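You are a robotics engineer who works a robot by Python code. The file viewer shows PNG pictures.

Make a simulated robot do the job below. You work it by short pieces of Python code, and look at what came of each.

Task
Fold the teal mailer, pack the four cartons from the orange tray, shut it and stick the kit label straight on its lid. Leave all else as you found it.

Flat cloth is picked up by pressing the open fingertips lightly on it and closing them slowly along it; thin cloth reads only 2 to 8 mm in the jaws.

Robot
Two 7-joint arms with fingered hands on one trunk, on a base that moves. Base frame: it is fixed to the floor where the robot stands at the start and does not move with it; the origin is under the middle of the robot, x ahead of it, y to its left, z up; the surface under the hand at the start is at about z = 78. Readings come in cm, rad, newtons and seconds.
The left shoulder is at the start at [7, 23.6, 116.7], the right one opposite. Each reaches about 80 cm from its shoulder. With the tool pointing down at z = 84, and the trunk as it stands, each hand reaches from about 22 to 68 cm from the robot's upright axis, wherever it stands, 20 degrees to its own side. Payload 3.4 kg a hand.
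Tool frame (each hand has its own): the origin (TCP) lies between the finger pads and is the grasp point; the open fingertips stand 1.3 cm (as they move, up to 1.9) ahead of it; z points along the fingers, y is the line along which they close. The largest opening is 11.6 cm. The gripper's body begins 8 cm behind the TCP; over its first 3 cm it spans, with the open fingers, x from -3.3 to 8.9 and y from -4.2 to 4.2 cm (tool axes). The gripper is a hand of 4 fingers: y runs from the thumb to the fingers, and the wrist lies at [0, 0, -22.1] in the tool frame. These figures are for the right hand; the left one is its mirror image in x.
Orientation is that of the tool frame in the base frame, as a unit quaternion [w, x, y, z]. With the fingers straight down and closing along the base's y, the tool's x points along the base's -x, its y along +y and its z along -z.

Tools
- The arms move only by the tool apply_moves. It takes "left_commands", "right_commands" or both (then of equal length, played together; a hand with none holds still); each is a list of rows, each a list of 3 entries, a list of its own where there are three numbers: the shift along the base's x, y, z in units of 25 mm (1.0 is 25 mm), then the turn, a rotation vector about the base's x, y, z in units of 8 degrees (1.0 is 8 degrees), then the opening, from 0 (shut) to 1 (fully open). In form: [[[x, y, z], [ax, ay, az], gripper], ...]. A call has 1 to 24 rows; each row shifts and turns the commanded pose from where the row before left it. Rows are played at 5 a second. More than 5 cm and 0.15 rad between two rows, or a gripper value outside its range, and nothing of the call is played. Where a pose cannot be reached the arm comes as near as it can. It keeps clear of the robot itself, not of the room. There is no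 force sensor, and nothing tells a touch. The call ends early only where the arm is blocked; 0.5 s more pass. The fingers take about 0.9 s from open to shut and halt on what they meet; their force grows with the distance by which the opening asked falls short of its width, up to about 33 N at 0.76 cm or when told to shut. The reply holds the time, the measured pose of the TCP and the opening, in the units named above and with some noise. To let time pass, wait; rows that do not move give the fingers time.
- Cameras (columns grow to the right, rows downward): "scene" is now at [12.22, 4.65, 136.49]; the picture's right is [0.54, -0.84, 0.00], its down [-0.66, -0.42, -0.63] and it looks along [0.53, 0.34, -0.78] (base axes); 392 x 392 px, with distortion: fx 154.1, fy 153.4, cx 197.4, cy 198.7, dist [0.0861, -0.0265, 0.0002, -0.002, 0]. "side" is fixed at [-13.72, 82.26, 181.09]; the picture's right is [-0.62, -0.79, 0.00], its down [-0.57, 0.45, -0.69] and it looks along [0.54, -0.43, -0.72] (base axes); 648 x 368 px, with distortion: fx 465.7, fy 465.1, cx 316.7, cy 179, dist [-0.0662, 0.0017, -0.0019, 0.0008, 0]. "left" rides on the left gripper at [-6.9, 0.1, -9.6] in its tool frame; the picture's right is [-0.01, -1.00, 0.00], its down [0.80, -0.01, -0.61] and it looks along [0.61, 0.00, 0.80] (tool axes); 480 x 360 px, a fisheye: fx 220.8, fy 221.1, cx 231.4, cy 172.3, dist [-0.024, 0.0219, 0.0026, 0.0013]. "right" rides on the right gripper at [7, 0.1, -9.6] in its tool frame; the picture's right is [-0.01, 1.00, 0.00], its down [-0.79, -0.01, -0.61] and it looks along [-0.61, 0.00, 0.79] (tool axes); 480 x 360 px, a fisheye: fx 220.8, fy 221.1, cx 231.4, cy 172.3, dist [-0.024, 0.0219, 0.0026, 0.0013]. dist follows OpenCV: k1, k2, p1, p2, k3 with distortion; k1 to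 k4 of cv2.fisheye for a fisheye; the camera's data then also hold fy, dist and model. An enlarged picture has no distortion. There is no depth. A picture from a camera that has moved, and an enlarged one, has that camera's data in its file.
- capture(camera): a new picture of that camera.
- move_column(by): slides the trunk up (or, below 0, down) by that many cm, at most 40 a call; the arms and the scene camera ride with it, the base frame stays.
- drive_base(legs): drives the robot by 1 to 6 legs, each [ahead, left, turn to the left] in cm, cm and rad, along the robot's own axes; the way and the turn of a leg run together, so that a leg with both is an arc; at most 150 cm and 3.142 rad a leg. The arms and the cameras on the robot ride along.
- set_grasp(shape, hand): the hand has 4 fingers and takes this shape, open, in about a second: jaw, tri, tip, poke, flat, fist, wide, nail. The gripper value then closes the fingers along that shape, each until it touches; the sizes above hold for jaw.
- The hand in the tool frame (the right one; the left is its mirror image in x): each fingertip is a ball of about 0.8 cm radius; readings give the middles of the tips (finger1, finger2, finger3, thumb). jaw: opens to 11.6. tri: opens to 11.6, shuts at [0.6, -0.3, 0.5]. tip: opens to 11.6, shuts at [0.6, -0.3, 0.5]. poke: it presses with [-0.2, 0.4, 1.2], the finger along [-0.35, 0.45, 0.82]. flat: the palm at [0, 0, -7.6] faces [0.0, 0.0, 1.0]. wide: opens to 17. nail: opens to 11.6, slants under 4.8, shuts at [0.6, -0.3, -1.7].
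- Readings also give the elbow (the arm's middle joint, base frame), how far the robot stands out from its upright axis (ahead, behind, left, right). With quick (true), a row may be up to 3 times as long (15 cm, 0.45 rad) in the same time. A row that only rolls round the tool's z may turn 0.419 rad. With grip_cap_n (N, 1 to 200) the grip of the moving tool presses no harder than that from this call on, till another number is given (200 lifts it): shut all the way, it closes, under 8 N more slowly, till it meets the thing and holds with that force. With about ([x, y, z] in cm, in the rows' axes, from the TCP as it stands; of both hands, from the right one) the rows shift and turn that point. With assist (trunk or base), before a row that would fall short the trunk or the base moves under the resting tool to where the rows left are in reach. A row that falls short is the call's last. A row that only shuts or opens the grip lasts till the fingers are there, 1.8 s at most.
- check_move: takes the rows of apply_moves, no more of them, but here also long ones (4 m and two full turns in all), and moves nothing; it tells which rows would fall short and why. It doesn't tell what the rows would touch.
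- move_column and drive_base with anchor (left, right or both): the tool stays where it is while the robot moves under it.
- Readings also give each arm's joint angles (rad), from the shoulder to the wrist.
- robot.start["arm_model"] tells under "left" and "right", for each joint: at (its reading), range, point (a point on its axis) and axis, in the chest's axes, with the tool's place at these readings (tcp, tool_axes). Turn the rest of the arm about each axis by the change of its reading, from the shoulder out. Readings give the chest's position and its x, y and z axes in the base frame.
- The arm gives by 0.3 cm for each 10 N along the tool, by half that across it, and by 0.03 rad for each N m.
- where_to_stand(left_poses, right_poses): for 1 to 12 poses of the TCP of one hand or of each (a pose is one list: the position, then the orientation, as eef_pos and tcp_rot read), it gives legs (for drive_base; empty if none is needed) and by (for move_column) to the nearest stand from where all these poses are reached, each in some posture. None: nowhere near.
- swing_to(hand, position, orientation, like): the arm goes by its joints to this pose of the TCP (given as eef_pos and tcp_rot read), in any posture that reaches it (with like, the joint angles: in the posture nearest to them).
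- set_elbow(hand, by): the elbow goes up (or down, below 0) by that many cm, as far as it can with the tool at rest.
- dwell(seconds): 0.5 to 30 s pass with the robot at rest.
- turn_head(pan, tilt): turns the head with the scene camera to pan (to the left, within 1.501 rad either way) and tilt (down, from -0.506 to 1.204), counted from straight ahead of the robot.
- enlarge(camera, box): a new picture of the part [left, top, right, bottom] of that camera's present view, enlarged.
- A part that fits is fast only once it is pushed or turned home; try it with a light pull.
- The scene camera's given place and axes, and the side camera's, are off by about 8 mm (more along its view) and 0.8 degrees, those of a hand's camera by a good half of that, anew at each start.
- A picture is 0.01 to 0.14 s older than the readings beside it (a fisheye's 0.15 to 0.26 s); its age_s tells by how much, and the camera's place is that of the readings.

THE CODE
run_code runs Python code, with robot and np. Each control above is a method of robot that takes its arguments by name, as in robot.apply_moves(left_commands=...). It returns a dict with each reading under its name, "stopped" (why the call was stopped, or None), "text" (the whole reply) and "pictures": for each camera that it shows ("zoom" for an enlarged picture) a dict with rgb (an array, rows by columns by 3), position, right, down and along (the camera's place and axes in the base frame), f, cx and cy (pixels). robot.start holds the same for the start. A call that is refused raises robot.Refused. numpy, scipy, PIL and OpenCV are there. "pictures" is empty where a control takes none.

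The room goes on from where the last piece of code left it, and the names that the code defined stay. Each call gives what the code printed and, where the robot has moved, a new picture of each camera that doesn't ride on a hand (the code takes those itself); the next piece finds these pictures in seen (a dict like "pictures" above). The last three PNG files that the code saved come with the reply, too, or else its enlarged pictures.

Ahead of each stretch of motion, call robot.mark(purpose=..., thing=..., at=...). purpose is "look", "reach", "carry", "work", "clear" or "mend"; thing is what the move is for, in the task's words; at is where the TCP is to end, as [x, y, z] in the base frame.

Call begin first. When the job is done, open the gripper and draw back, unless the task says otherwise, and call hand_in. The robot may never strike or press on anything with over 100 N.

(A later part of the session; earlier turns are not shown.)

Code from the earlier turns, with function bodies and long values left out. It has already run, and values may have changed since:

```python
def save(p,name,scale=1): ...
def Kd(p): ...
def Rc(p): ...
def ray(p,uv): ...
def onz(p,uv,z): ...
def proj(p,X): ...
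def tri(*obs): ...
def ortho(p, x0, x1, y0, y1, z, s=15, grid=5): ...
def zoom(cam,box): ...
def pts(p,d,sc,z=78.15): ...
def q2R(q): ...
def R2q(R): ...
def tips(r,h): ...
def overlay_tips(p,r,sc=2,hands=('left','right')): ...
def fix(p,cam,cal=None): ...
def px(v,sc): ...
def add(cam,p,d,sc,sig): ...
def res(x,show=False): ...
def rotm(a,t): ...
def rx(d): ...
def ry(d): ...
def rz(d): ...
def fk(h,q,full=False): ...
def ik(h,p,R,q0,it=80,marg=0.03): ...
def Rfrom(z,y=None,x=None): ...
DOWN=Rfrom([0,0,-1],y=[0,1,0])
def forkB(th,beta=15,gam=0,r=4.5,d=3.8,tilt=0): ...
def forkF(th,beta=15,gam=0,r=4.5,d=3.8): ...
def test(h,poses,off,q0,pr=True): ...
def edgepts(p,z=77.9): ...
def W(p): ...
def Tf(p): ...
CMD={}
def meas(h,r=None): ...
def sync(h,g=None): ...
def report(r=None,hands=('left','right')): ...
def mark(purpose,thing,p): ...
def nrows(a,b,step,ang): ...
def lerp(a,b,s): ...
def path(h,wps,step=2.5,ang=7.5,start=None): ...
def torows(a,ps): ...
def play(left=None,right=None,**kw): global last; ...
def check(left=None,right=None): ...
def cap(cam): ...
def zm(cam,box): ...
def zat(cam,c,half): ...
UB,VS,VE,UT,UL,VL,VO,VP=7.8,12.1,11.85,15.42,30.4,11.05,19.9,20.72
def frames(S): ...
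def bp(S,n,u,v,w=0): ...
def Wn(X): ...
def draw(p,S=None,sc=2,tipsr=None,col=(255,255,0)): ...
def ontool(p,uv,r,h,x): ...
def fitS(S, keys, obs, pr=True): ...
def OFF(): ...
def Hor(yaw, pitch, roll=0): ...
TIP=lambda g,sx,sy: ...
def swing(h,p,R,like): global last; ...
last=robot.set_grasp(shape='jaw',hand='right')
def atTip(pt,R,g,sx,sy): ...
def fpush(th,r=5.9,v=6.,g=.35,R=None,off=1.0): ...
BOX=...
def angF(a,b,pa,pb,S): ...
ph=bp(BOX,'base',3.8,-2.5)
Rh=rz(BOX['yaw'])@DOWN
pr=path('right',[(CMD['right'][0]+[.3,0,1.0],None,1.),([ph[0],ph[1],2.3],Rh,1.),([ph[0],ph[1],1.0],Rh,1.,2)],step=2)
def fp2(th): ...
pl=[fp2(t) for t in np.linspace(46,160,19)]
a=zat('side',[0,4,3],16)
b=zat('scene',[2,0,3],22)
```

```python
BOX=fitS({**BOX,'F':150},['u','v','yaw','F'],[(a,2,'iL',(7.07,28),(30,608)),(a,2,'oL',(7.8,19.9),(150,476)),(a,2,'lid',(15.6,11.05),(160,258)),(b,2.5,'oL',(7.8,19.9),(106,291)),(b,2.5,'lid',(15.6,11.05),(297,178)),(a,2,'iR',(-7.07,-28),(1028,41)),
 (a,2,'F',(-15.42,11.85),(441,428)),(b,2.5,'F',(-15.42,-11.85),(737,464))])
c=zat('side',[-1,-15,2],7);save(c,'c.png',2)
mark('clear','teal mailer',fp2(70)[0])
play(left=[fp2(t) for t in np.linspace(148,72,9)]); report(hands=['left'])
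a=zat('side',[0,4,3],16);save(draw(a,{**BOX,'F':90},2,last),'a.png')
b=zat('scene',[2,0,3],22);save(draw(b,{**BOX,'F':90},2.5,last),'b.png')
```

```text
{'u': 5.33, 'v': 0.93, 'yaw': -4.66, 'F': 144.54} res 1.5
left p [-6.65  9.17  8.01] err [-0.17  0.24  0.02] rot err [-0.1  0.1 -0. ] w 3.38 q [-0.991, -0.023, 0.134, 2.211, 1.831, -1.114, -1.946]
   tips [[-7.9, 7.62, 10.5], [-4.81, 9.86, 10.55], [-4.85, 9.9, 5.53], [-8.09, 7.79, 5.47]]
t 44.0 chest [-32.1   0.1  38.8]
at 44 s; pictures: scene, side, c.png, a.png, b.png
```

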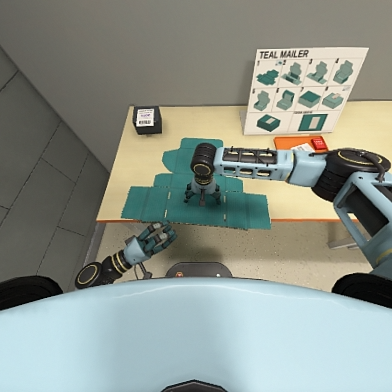

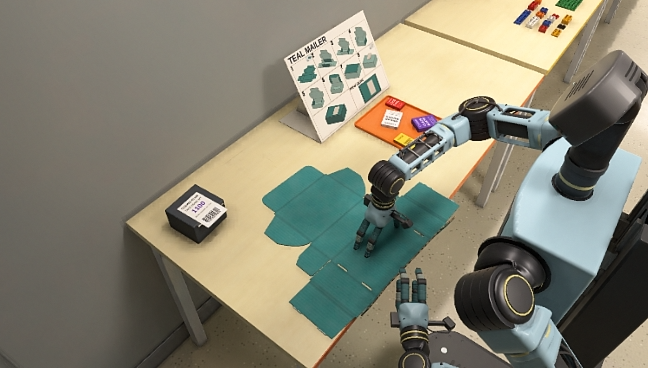

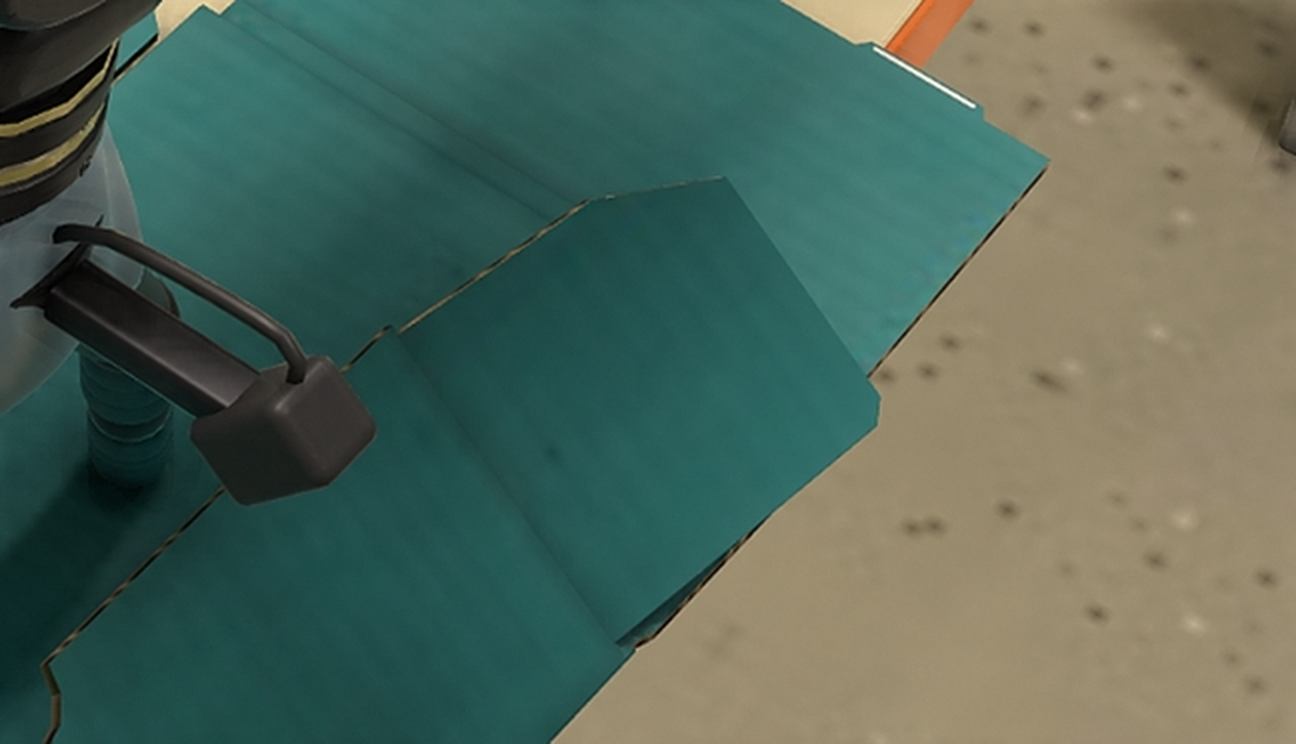

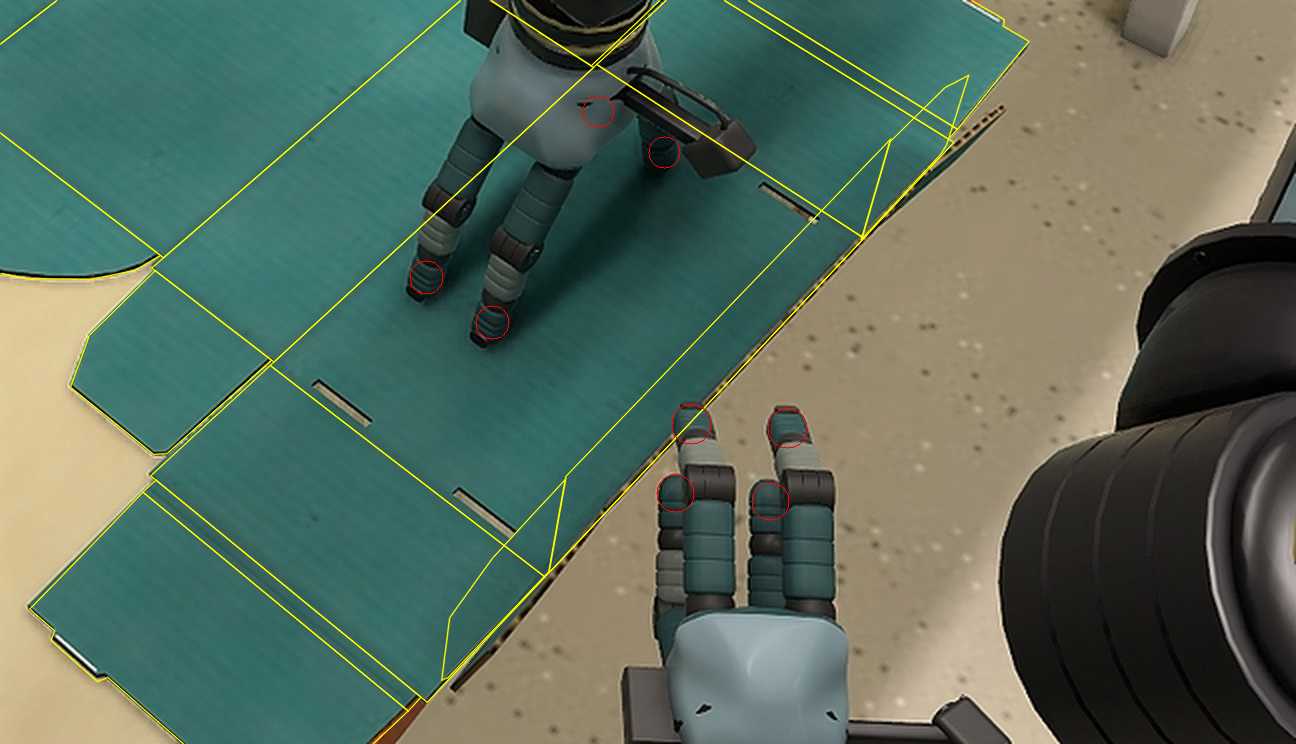

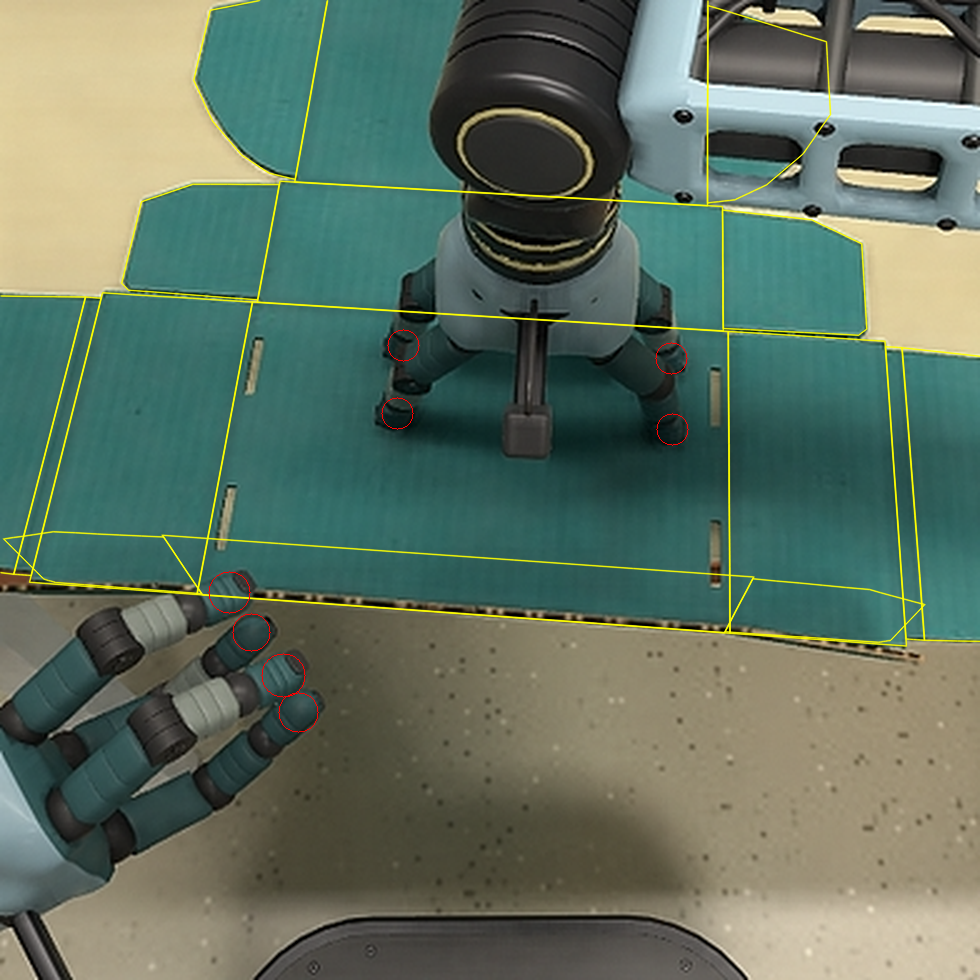

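```python
BOX=fitS({**BOX,'F':76,'eFL':-4,'eFR':-4},['F','eFR','eFL'],[(a,2,'eFR',(-13.57,-19.05),(1003,107)),(b,2.5,'eFR',(-13.57,-19.05),(921,656)),(a,2,'eFL',(-13.57,19.05),(453,688)),(b,2.5,'F',(-15.42,-11.85),(745,629)),(b,2.5,'F',(-15.42,0),(457,607))])
def earfork(S,s,gam,beta=12,r=4.2,d=3.9,g=0.,w=-.08):
    # pinch on a back ear; s=+1 left hand, -1 right hand; gam tilts the hand toward the ear's inner face
    n='eBL' if s>0 else 'eBR'; Rn,tn=frames(S)[n]
    b_=np.radians(beta); z=np.array([-np.sin(b_),-s*np.cos(b_),0]); R=Rfrom(z,x=[-s,0,0])
    xa=R[:,0]; Rg=rotm(xa,np.radians(gam))
    if (Rg@z)[2]*gam>0: Rg=Rg.T
    R=Rn@Rg@R; c=Rn@np.array([UB+r,s*(VE+d),w])+tn
    return [c-R@np.array([0,0,.4]),R,g]
def handpts(P_,h):
    p,R,g=P_; w=.8+5.8*g; sx=1 if h=='right' else -1; out=[]
    pip=3.9+1.45*g
    for x in(1.9,-1.9):
        for y in(1,-1): out+=[([x,y*w,.5],.9),([x,y*pip,-4.2],1.15),([x*1.1,y*2.8,-8.5],1.3)]
    out+=[([sx*7.3,0,-9.7],1.8),([-sx*4.6,0,-13.5],1.8),([0,0,-22.1],5.3),([0,0,-15],3.6)]
    return np.array([p+R@np.array(o[0]) for o in out]),np.array([o[1] for o in out])
def lowest(P_,h): X,r=handpts(P_,h);return round(float((X[:,2]-r).min()),2)
ps=[]
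for S,gam in [({**BOX,'tilt':15},18),({**BOX,'B':45},22),({**BOX,'B':70},15),({**BOX,'B':90},0),({**BOX,'B':120,'eBL':-5},-15),({**BOX,'B':143,'eBL':-18},-15)]:
    P_=earfork(S,1,gam,beta=12 if S.get('B',0)<60 else 18);ps.append(P_[:2]);print(P_[0].round(1),P_[1][:,2].round(2),'low',lowest(P_,'left'))
test('left',ps,OFF(),[.6,.5,-.5,1.,2.,-1.6,.8]);
```

```text
{'F': 74.41, 'eFR': -4.25, 'eFL': -0.05} res 21.8
[18.  16.   5.1] [-0.18 -0.91 -0.37] low 1.55
[17.4 16.1  3.3] [ 0.05 -0.91 -0.4 ] low 0.2
[15.9 16.2  4.3] [ 0.07 -0.93 -0.37] low 1.33
[14.5 16.4  4.6] [-0.08 -0.95 -0.31] low 1.71
[12.7 16.5  4.3] [-0.22 -0.88 -0.43] low 1.29
[11.8 16.3  4. ] [-0.14 -0.78 -0.6 ] low 1.4
[18.  16.   5.1] [ 0.75  0.54 -0.72  0.82  2.02 -1.6   1.03] 0.0 0.0 elbow [-7. 36. 22.]
[17.4 16.1  3.3] [ 0.44  0.64 -0.52  1.2   1.95 -1.31  0.64] 0.0 0.0 elbow [-13.  39.  19.]
[15.9 16.2  4.3] [ 0.34  0.65 -0.42  1.3   1.94 -1.32  0.23] 0.0 0.0 elbow [-15.  39.  19.]
[14.5 16.4  4.6] [ 0.42  0.59 -0.43  1.15  1.96 -1.52 -0.16] 0.0 0.0 elbow [-13.  38.  19.]
[12.7 16.5  4.3] [ 0.51  0.65 -0.58  1.18  1.93 -1.57 -0.63] 0.0 0.0 elbow [-12.  39.  20.]
[11.8 16.3  4. ] [ 0.44  0.76 -0.58  1.46  1.78 -1.42 -0.86] 0.0 0.0 elbow [-14.  41.  21.]
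at 44 s; pictures: none, as the robot has not moved
```

```python
BOX.update(F=75.5,eFL=-4,eFR=-4)
def tiltR(phi,z=1.45): return [ry(-phi)@np.array([0,-11,z-.08])+[0,0,.08],ry(-phi)@DOWN,1.]
pr=path('right',[(CMD['right'][0]+[-.4,-.4,1.6],None,1.),([0.3,-10.7,2.6],DOWN,1.),tiltR(0)+[2]],step=2.5)+[tiltR(p) for p in np.linspace(2.5,19,8)]
Pf=earfork({**BOX,'tilt':15},1,18,g=.3)
preL=[Pf[0]+[1.5,9,4],Pf[1],.3]
pl=path('left',[([-7,16,13],Hor(-65,12,150),.3),([4,27,14],Hor(-85,25,80),.3),preL],step=3,ang=8)
print(len(pl),len(pr))
q=last['left_joint angles']
for P_ in pl[::3]+[pl[-1]]:
    q,e1,e2=ik('left',P_[0]+OFF(),P_[1],q);print(P_[0].round(0),q.round(2),round(e1,1),lowest(P_,'left'),(P_[0]+P_[1]@[-7,0,-9.6]).round(0))
check(left=pl,right=pr)
```

```text
22 16
[-7. 10.  9.] [-0.96 -0.15  0.24  2.27  1.7  -1.28 -1.72] 0.0 3.63 [-18.  14.  10.]
[-7. 15. 12.] [-0.87 -0.14  0.46  2.4   1.66 -1.5  -1.16] 0.0 6.94 [-17.  20.  16.]
[-5. 18. 13.] [-0.72  0.11  0.55  2.37  1.7  -1.53 -0.6 ] 0.0 9.05 [-12.  24.  21.]
[-1. 22. 14.] [-0.57  0.44  0.53  2.21  1.8  -1.51 -0.12] 0.0 9.94 [-5. 28. 23.]
[ 3. 26. 14.] [-0.4   0.76  0.41  1.96  1.96 -1.52  0.23] 0.0 10.98 [ 2. 32. 24.]
[ 8. 27. 13.] [-0.03  0.95  0.02  1.65  2.07 -1.53  0.52] 0.0 9.12 [11. 32. 23.]
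[14. 26. 11.] [ 0.5   0.91 -0.5   1.25  2.13 -1.6   0.78] 0.0 6.96 [20. 32. 19.]
[19. 25.  9.] [ 1.04  0.59 -1.11  0.44  2.33 -1.8   0.84] 0.0 5.16 [28. 32. 14.]
[19. 25.  9.] [ 1.04  0.59 -1.11  0.44  2.33 -1.8   0.84] 0.0 5.16 [28. 32. 14.]
every row is in reach
left fingertips at the last pose, as now bent (base frame): [[43.7, 51.5, 85.2], [40.0, 51.8, 84.3], [38.7, 49.9, 88.6], [42.4, 49.7, 89.7]]
right fingertips at the last pose, as now bent (base frame): [[27.4, 17.2, 78.0], [30.9, 18.1, 79.3], [34.0, 5.3, 79.3], [30.5, 4.4, 78.0]]
at 44 s; pictures: scene, side
```

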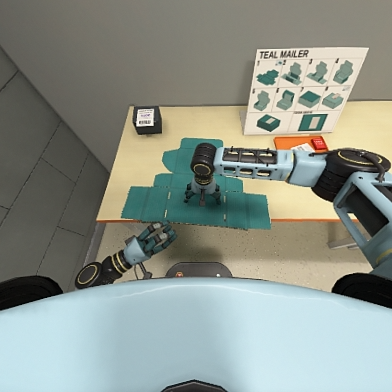

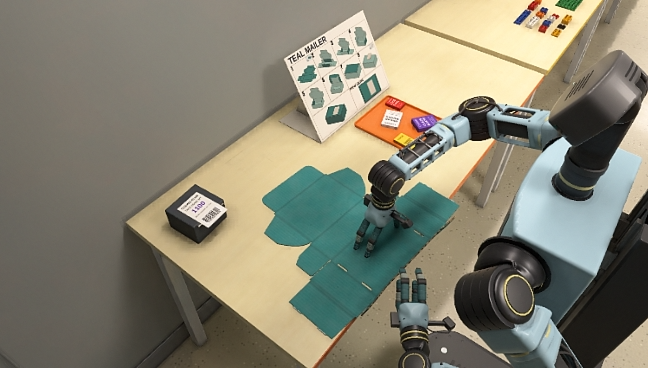

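```python
mark('work','teal mailer',tiltR(19)[0])
play(left=pl,right=pr); report()
a=zat('side',[15,4,3],22);save(draw(a,{**BOX,'tilt':15},2,last),'a.png')
b=zat('scene',[15,0,3],30);save(draw(b,{**BOX,'tilt':15},2.5,last),'b.png')
Lc=cap('left');save(draw(Lc,{**BOX,'tilt':15},2,last),'c.png')
```

```text
left p [19.43 25.18  9.17] err [-0.03  0.17  0.05] rot err [-0.4  0.2 -0.3] w 3.47 q [0.956, 0.541, -0.668, 0.449, 1.944, -1.876, 0.89]
   tips [[21.93, 24.98, 7.12], [18.44, 26.07, 6.24], [16.59, 24.54, 10.75], [20.34, 23.56, 11.81]]
right p [ -0.57 -11.06   1.48] err [-0.13 -0.06  0.1 ] rot err [-0.1  0.2 -0.1] w 11.6 q [1.084, 0.785, -1.819, 2.377, 0.569, -1.484, 0.15]
   tips [[-2.32, -4.31, 0.5], [1.39, -4.31, 1.55], [1.33, -17.61, 1.71], [-2.28, -17.67, 0.42]]
t 49.0 chest [-32.1   0.1  38.9]
at 49 s; pictures: scene, side, a.png, b.png, c.png
```

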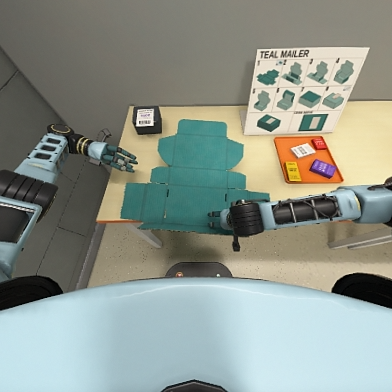

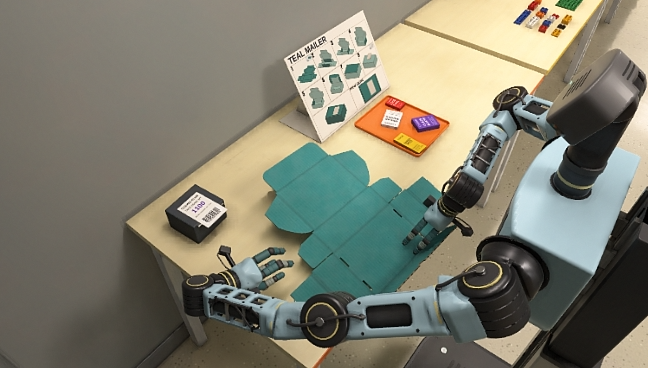

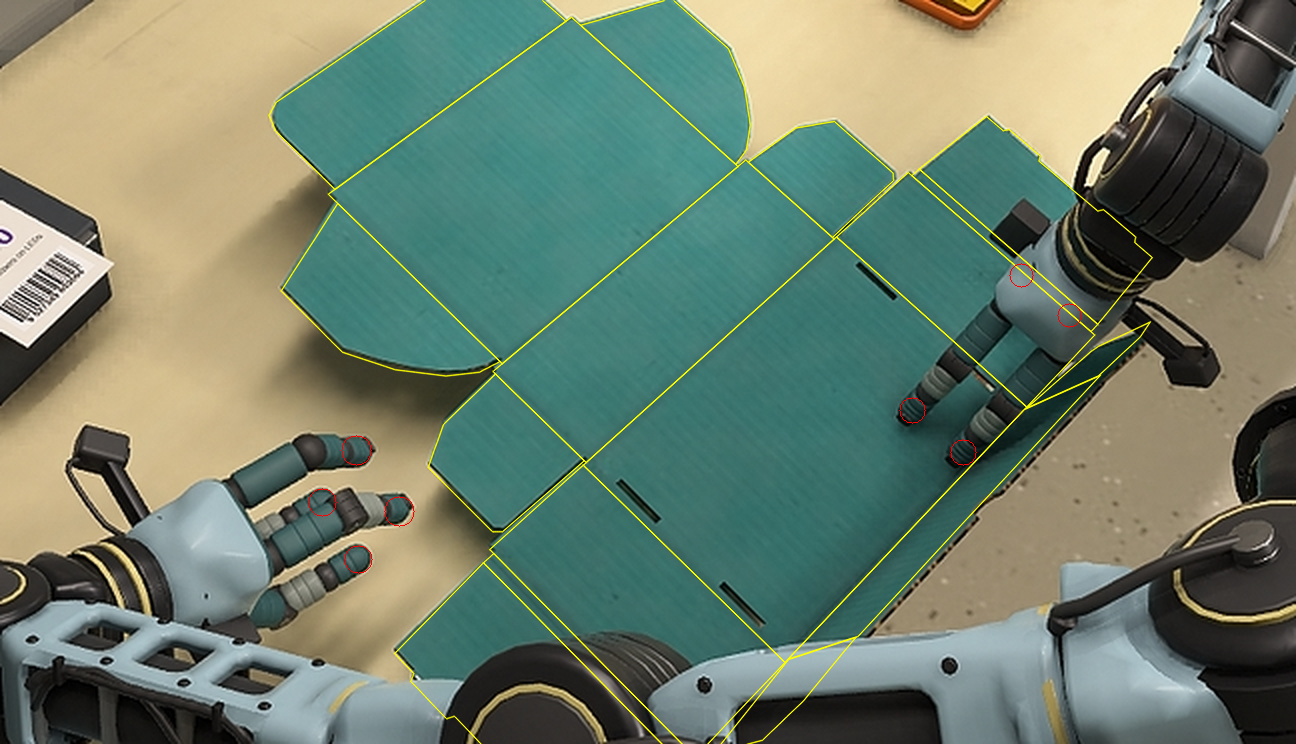

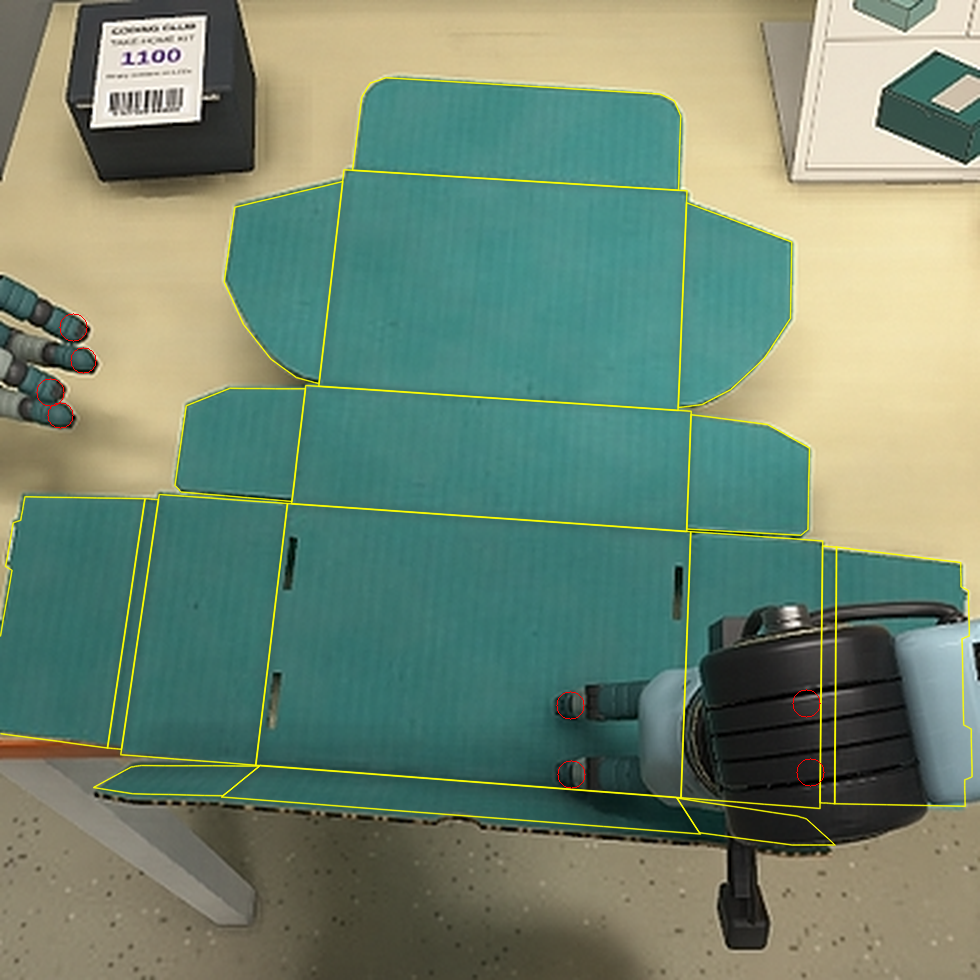

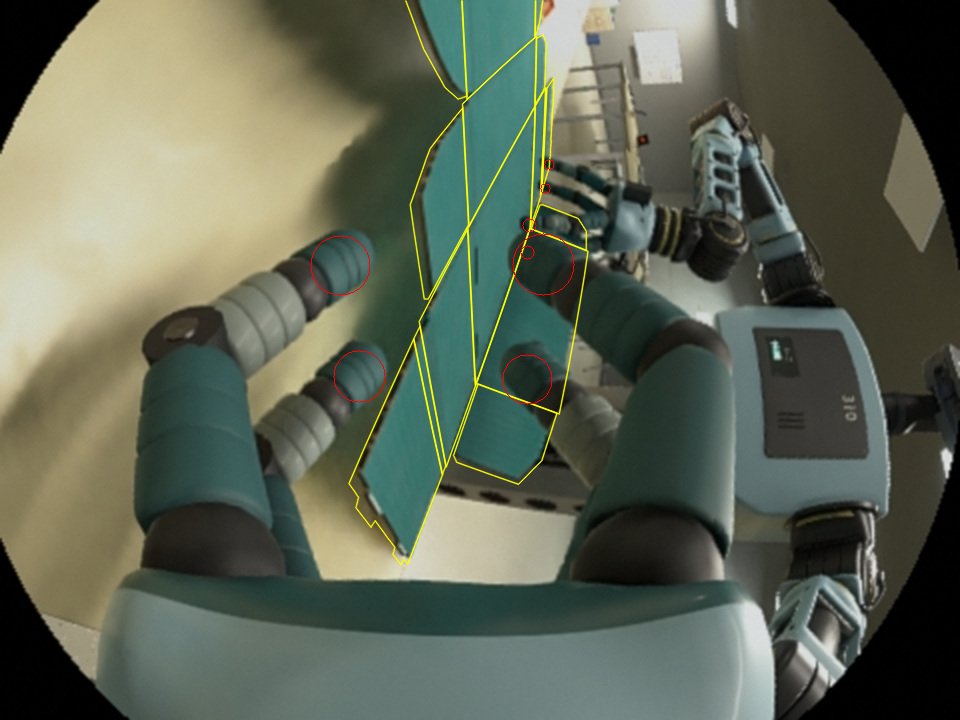

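```python
a2=zat('side',[18,14,4],9);save(draw(a2,{**BOX,'tilt':15},2,last),'a.png')
S1=fitS({**BOX,'tilt':15},['u','v','yaw','tilt','B'],[(a,2,'eBL',(13.57,19.05),(431,464)),(a,2,'oL',(7.8,19.9),(492,548)),(a,2,'iL',(7.07,28),(397,649)),(a,2,'wL',(27.25,17.78),(282,287)),(a,2,'lid',(30.4,11.05),(329,191)),(a,2,'iR',(7.07,-28),(990,116)),
 (b,2.5,'oL',(7.8,19.9),(157,492)),(b,2.5,'iL',(7.07,28),(22,494)),(b,2.5,'lid',(30.4,11.05),(343,169)),(b,2.5,'lid',(30.4,-11.05),(690,190)),(b,2.5,'iR',(7.07,-28),(964,561)),(b,2.5,'eBR',(13.57,-19.05),(812,445))])
fitS(S1,['F'],[(b,2.5,'F',(-15.42,11.85),(222,805)),(b,2.5,'F',(-15.42,-11.85),(697,842))]);
```

```text
{'u': 5.28, 'v': 0.89, 'yaw': -4.72, 'tilt': 16.76, 'B': -2.18} res 1.2
{'F': 74.44} res 1.1
at 49 s; pictures: a.png
```

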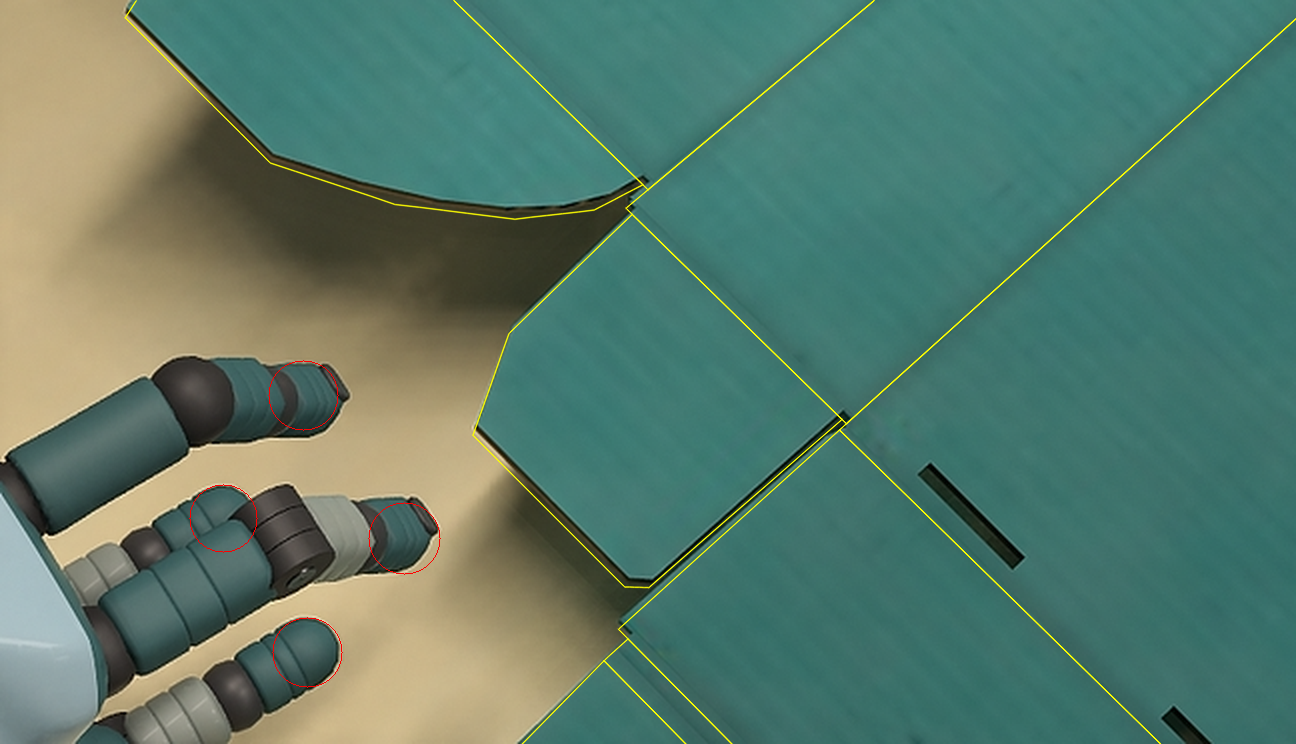

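```python
CMD['left'][0]=meas('left')[0]
Pf=earfork(S1,1,18,r=4.0,g=.25); print(Pf[0],lowest(Pf,'left'))
mark('reach','teal mailer',Pf[0])
play(left=path('left',[(Pf[0]+[.9,5.,.6],Pf[1],.25),(Pf[0],Pf[1],.15,3)],step=2))
report(hands=['left'])
Lc=cap('left');save(draw(Lc,S1,2,last),'c.png')
a2=zat('side',[18,14,4],9);save(draw(a2,None,2,last),'a.png')
```

```text
[17.62074948 15.98005352  5.45114875] 1.58
left p [17.66 16.01  5.5 ] err [0.04 0.03 0.05] rot err [-0.2 -0.   0. ] w 1.73 q [0.695, 0.534, -0.623, 0.887, 1.955, -1.62, 1.077]
   tips [[19.79, 15.47, 4.41], [16.32, 16.66, 3.45], [15.35, 15.75, 6.22], [18.82, 14.64, 7.28]]
t 50.8 chest [-32.1   0.1  38.9]
at 51 s; pictures: scene, side, c.png, a.png
```

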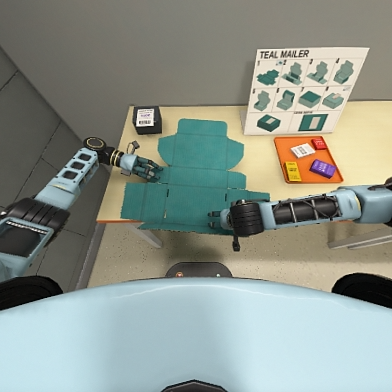

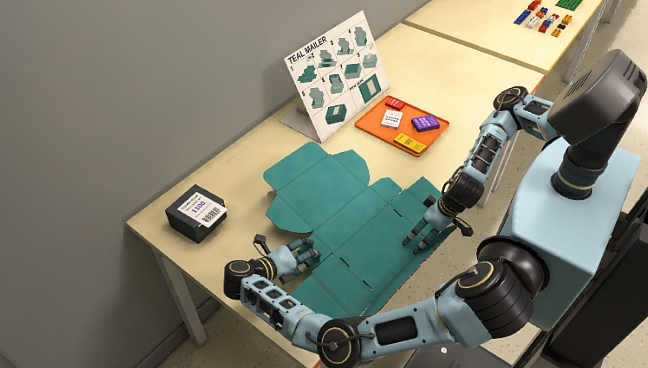

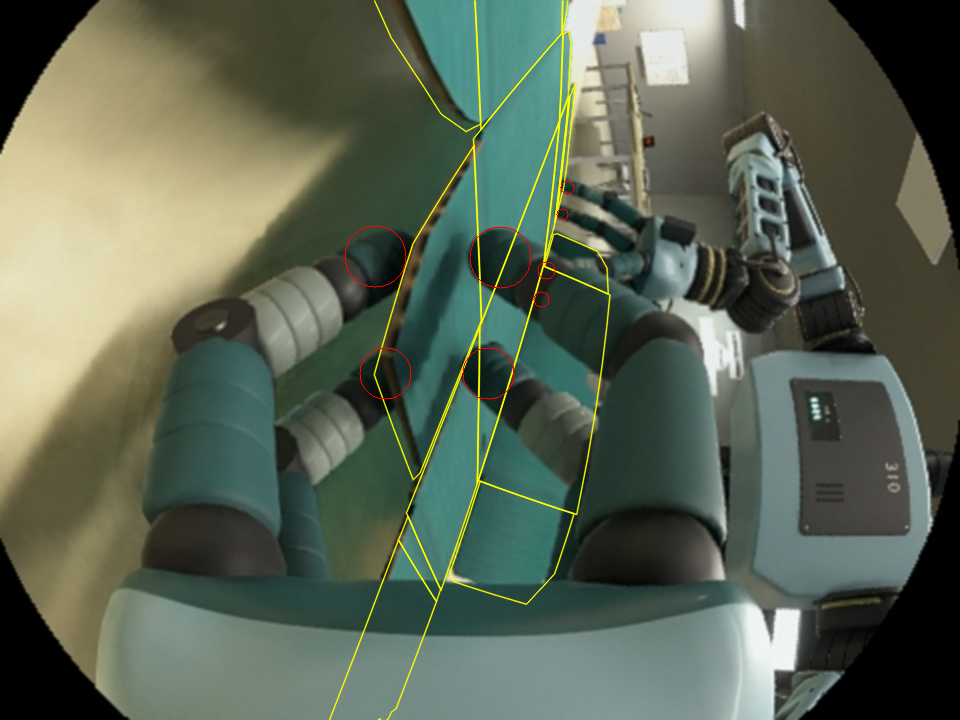

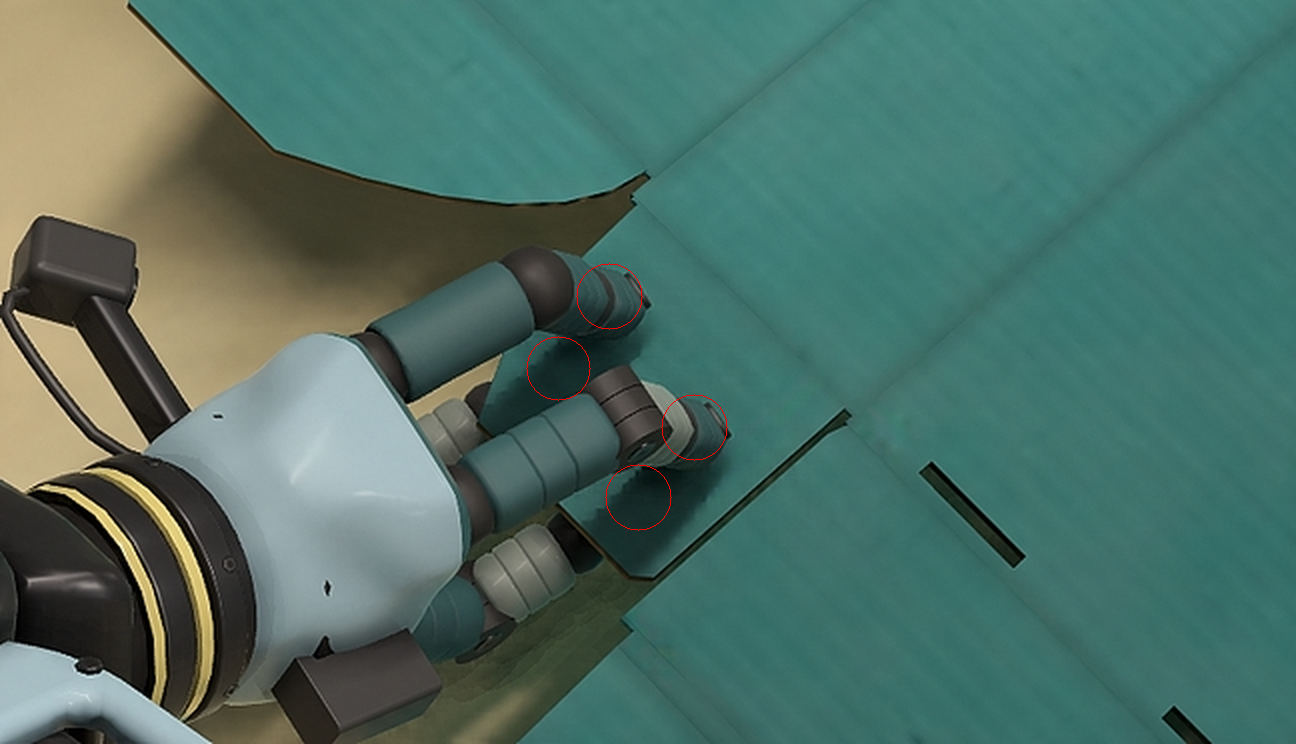

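```python
play(left=path('left',[(None,None,0.)]),grip_cap_n=200)
print(last['left_fingertips'])
mark('work','teal mailer',[15,16,4])
S2=dict(BOX,u=3.9,v=.3,yaw=.5,tilt=0,B=52)
def mixS(A,B,s): return {k:A.get(k,0)+(B.get(k,0)-A.get(k,0))*s for k in set(A)|set(B)}
pl=[]
for s in np.linspace(0,1,11)[1:]:
    S=mixS(S1,S2,s); S['tilt']=S1['tilt']*(1-s**1.6); S['B']=(14.6+(52-14.6)*s)-S['tilt']
    pl.append(earfork(S,1,18+4*s,r=4.0))
print([lowest(P_,'left') for P_ in pl])
up=-CMD['right'][1][:,2]
pr=path('right',[(CMD['right'][0]+up*2.5,None,1.,2),([1,-20,8],ry(-8)@DOWN,.8),([2,-30,9],DOWN,.6)],step=2.5)
play(left=[CMD['left']]*3+pl,right=pr); report()
print(last['left_fingertips'])
a=zat('side',[15,4,8],22);save(draw(a,S2,2,last),'a.png')
b=zat('scene',[12,0,5],30);save(draw(b,S2,2.5,last),'b.png')
```

```text
[[-1.96, 0.58, 0.39], [1.86, 0.56, 0.44], [1.91, -0.64, 0.23], [-1.91, -0.57, 0.23]]
[2.0, 2.0, 1.93, 1.82, 1.67, 1.48, 1.27, 1.04, 0.78, 0.51]
left p [13.98 16.59  3.55] err [-0.03  0.09  0.04] rot err [-0.   0.7 -0.2] w 0.3 q [0.164, 0.764, -0.398, 1.51, 1.986, -1.108, 0.611]
   tips [[15.77, 16.16, 4.54], [13.32, 16.97, 1.67], [12.36, 16.53, 2.34], [14.75, 15.85, 5.12]]
right p [  1.98 -30.07   8.81] err [-0.02 -0.07 -0.19] rot err [ 0.1 -0.1 -0. ] w 6.89 q [1.307, 1.471, -1.59, 2.299, 1.36, -1.375, -0.723]
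   tips [[0.04, -25.82, 8.27], [3.78, -25.97, 8.34], [3.87, -34.25, 8.32], [0.05, -34.34, 8.31]]
t 55.5 chest [-32.   -0.   38.8]
[[-1.94, 0.71, 0.33], [1.92, 0.61, 0.26], [1.91, -0.64, 0.23], [-1.82, -0.49, 0.2]]
at 55 s; pictures: scene, side, a.png, b.png
```

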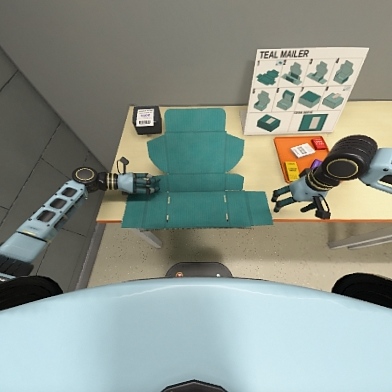

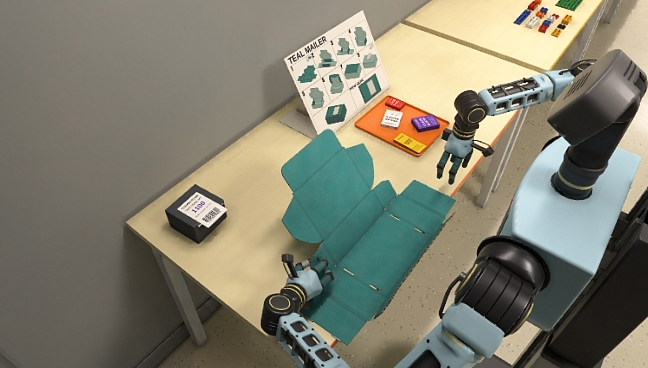

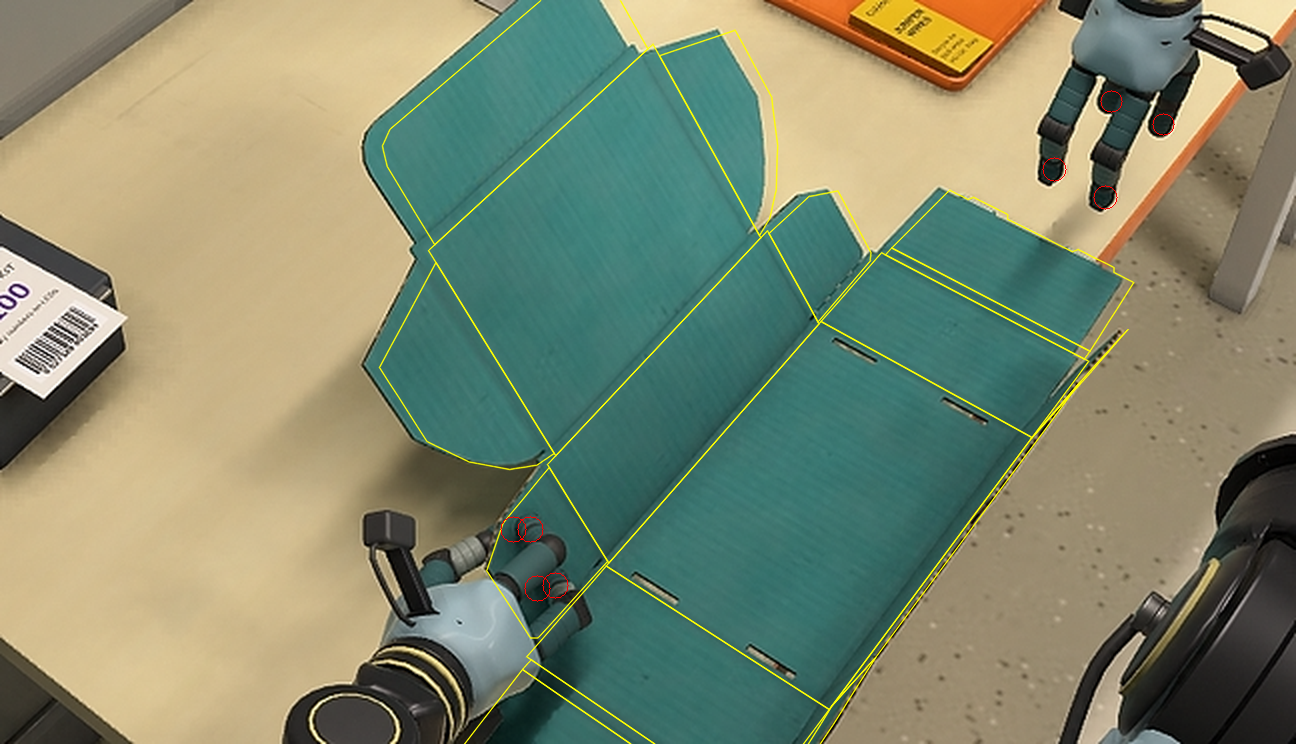

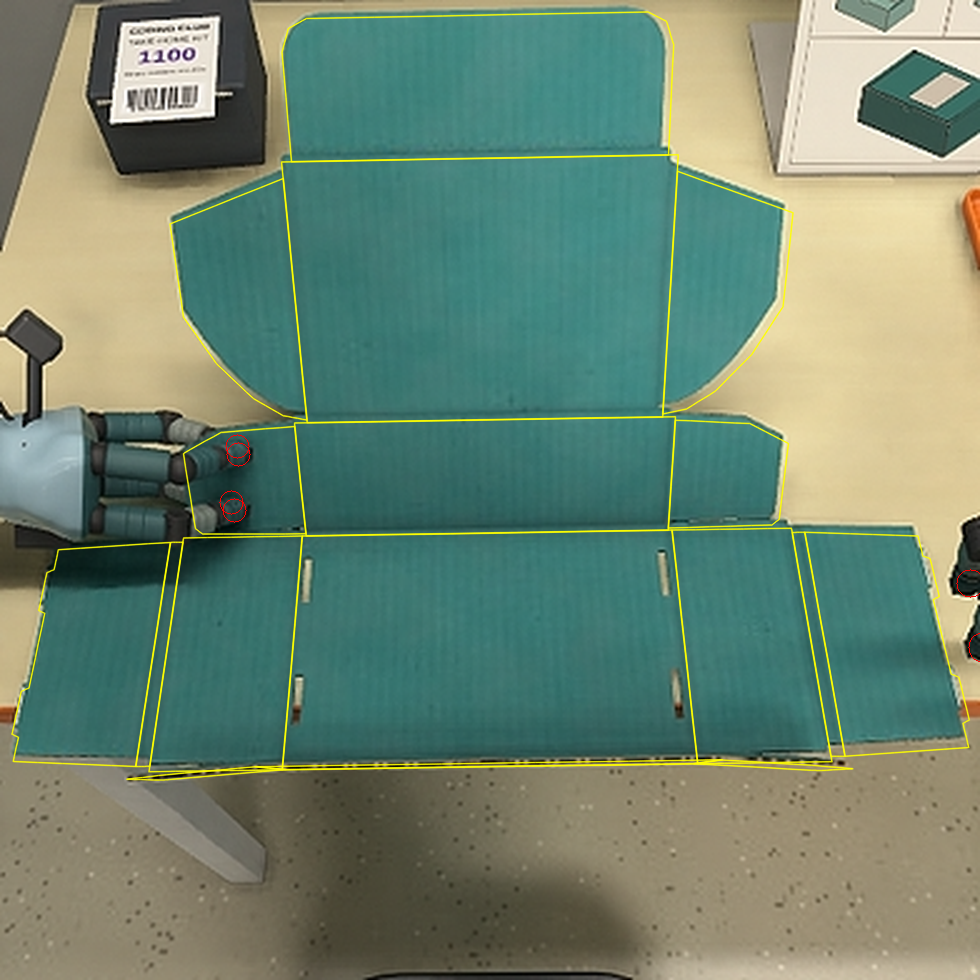

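```python
def bfork(th):
    gam=np.interp(th,[52,90,120,150],[22,0,-20,-22]); e=np.interp(th,[120,148],[0,-13])
    return earfork({**S2,'B':th,'eBL':e},1,gam,r=4.0)
print([(t,lowest(bfork(t),'left')) for t in range(52,152,8)])
pl=[bfork(t) for t in np.linspace(58,132,13)]
check(left=pl)
play(left=pl); report(hands=['left']);print(last['left_fingertips'])
S3={**S2,'B':129,'eBL':-5}
a=zat('side',[5,4,10],24);save(draw(a,S3,2,last),'a.png')
b=zat('scene',[2,0,8],30);save(draw(b,S3,2.5,last),'b.png')
```

```text
[(52, 0.51), (60, 0.74), (68, 1.02), (76, 1.2), (84, 0.9), (92, 0.85), (100, 1.08), (108, 1.18), (116, 0.99), (124, 0.84), (132, 0.79), (140, 0.78), (148, 0.79)]
every row is in reach
left fingertips at the last pose, as now bent (base frame): [[32.9, 39.0, 83.2], [35.1, 40.5, 80.5], [34.1, 40.8, 79.8], [31.9, 39.5, 82.7]]
left p [ 9.1  16.31  3.92] err [-0.2  -0.11  0.21] rot err [-0.6  0.2 -0.3] w 0.24 q [0.295, 0.672, -0.396, 1.395, 1.855, -1.557, -0.75]
   tips [[8.08, 15.45, 5.47], [10.67, 16.25, 2.71], [9.81, 16.65, 1.96], [7.24, 15.99, 4.7]]
t 58.4 chest [-32.3  -0.   38.8]
[[-1.96, 0.48, 0.29], [1.9, 0.49, 0.26], [1.95, -0.71, 0.4], [-1.86, -0.78, 0.31]]
at 58 s; pictures: scene, side, a.png, b.png
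```

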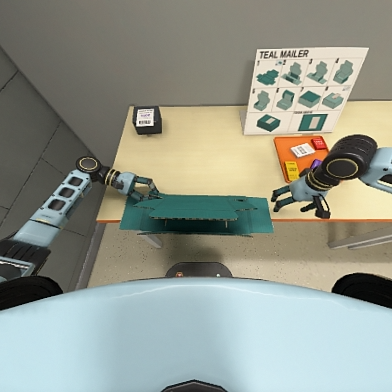

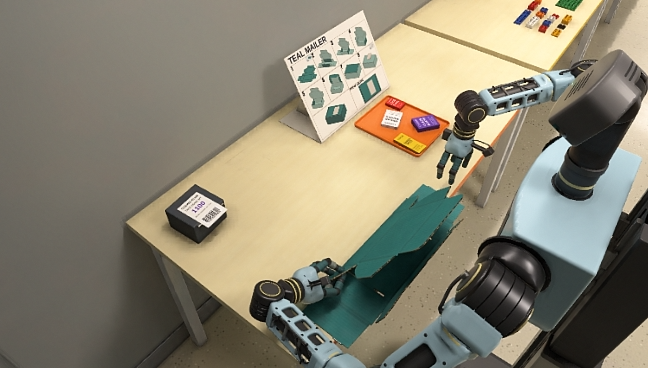

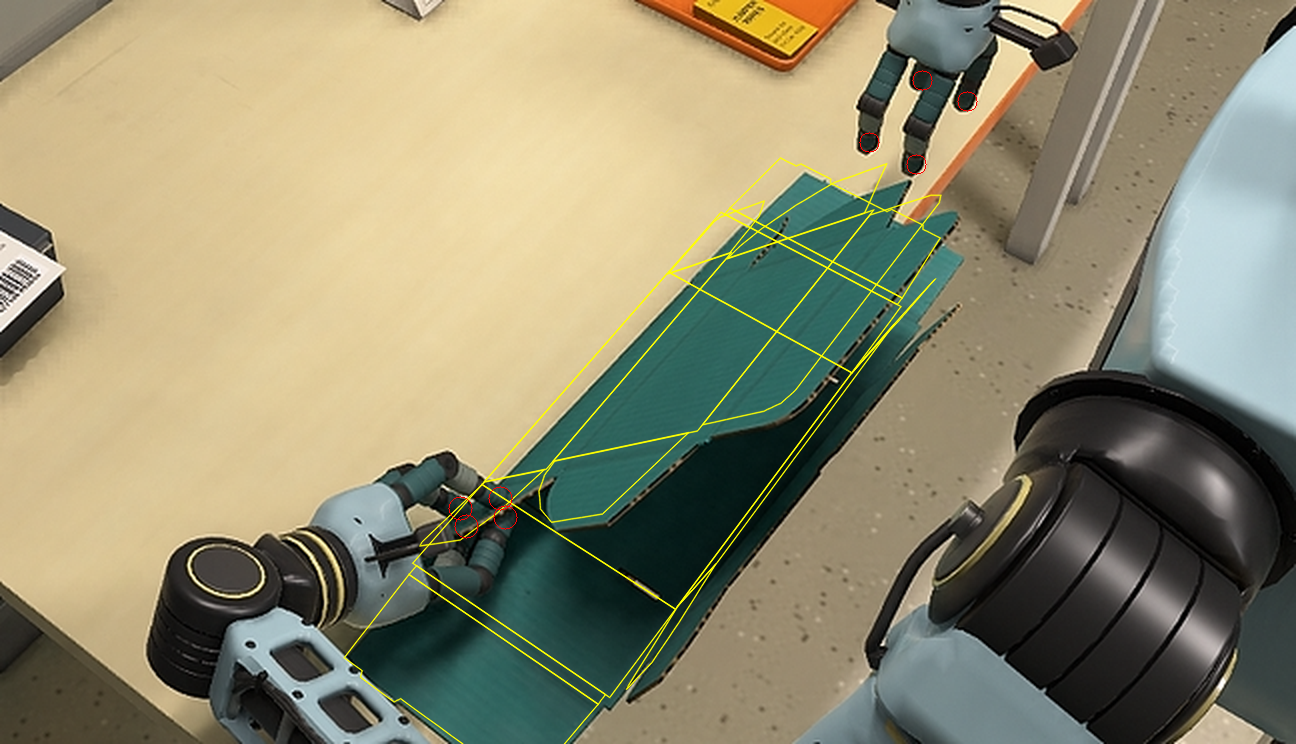

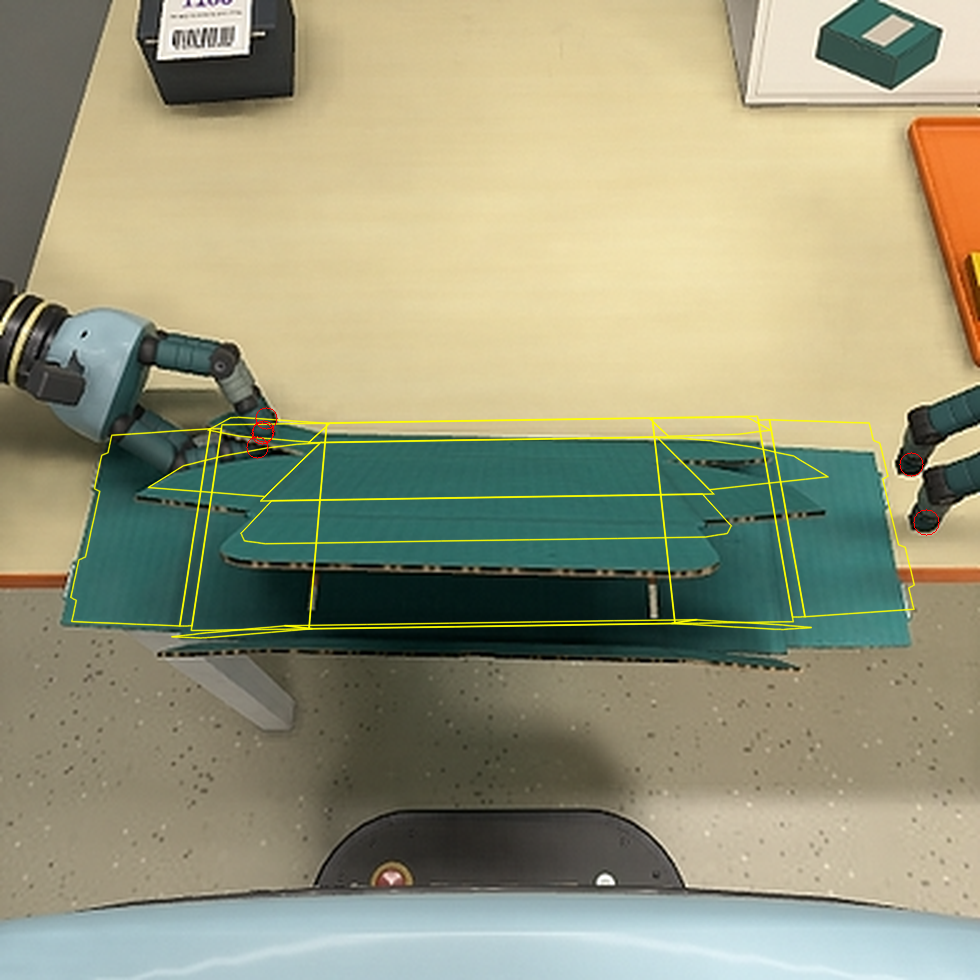

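```python
S3=fitS(S3,['u','v','yaw','B','lid','F'],[(b,2.5,'iL',(-7.07,28),(61,626)),(b,2.5,'iR',(-7.07,-28),(906,645)),(b,2.5,'iR',(7.07,-28),(875,453)),(b,2.5,'wL',(27.25,17.78),(135,495)),(b,2.5,'wR',(27.25,-17.78),(825,513)),
 (a,2,'iR',(7.07,-28),(805,173)),(a,2,'iR',(-7.07,-28),(964,259)),(a,2,'wL',(27.25,17.78),(608,526)),(a,2,'wR',(27.25,-17.78),(909,182)),(a,2,'eFR',(-13.57,-19.05),(960,305)),(b,2.5,'eFR',(-13.57,-19.05),(799,667)),(b,2.5,'eFL',(-13.57,19.05),(158,655))])
S3=fitS(S3,['eBR'],[(a,2,'eBR',(13.57,-19.05),(786,217)),(b,2.5,'eBR',(13.57,-19.05),(770,460))])
def inpanel(S,n,X): R,t=frames(S)[n]; return ((np.array(X)-t)@R).round(2)
tp=Tf(tips(last,'left')); print(inpanel({**S3,'eBL':0},'eBL',[(tp[0]+tp[3])/2,(tp[1]+tp[2])/2]))
c=zat('side',[9,14,3],7);save(draw(c,S3,2,last),'c.png')
```

```text
{'u': 2.53, 'v': 0.72, 'yaw': -1.71, 'B': 128.92, 'lid': 0.0, 'F': 71.59} res 2.0
{'eBR': 1.16} res 0.7
[[13.52 15.15 -0.61]
 [ 9.78 15.95 -0.87]]
at 58 s; pictures: c.png
```

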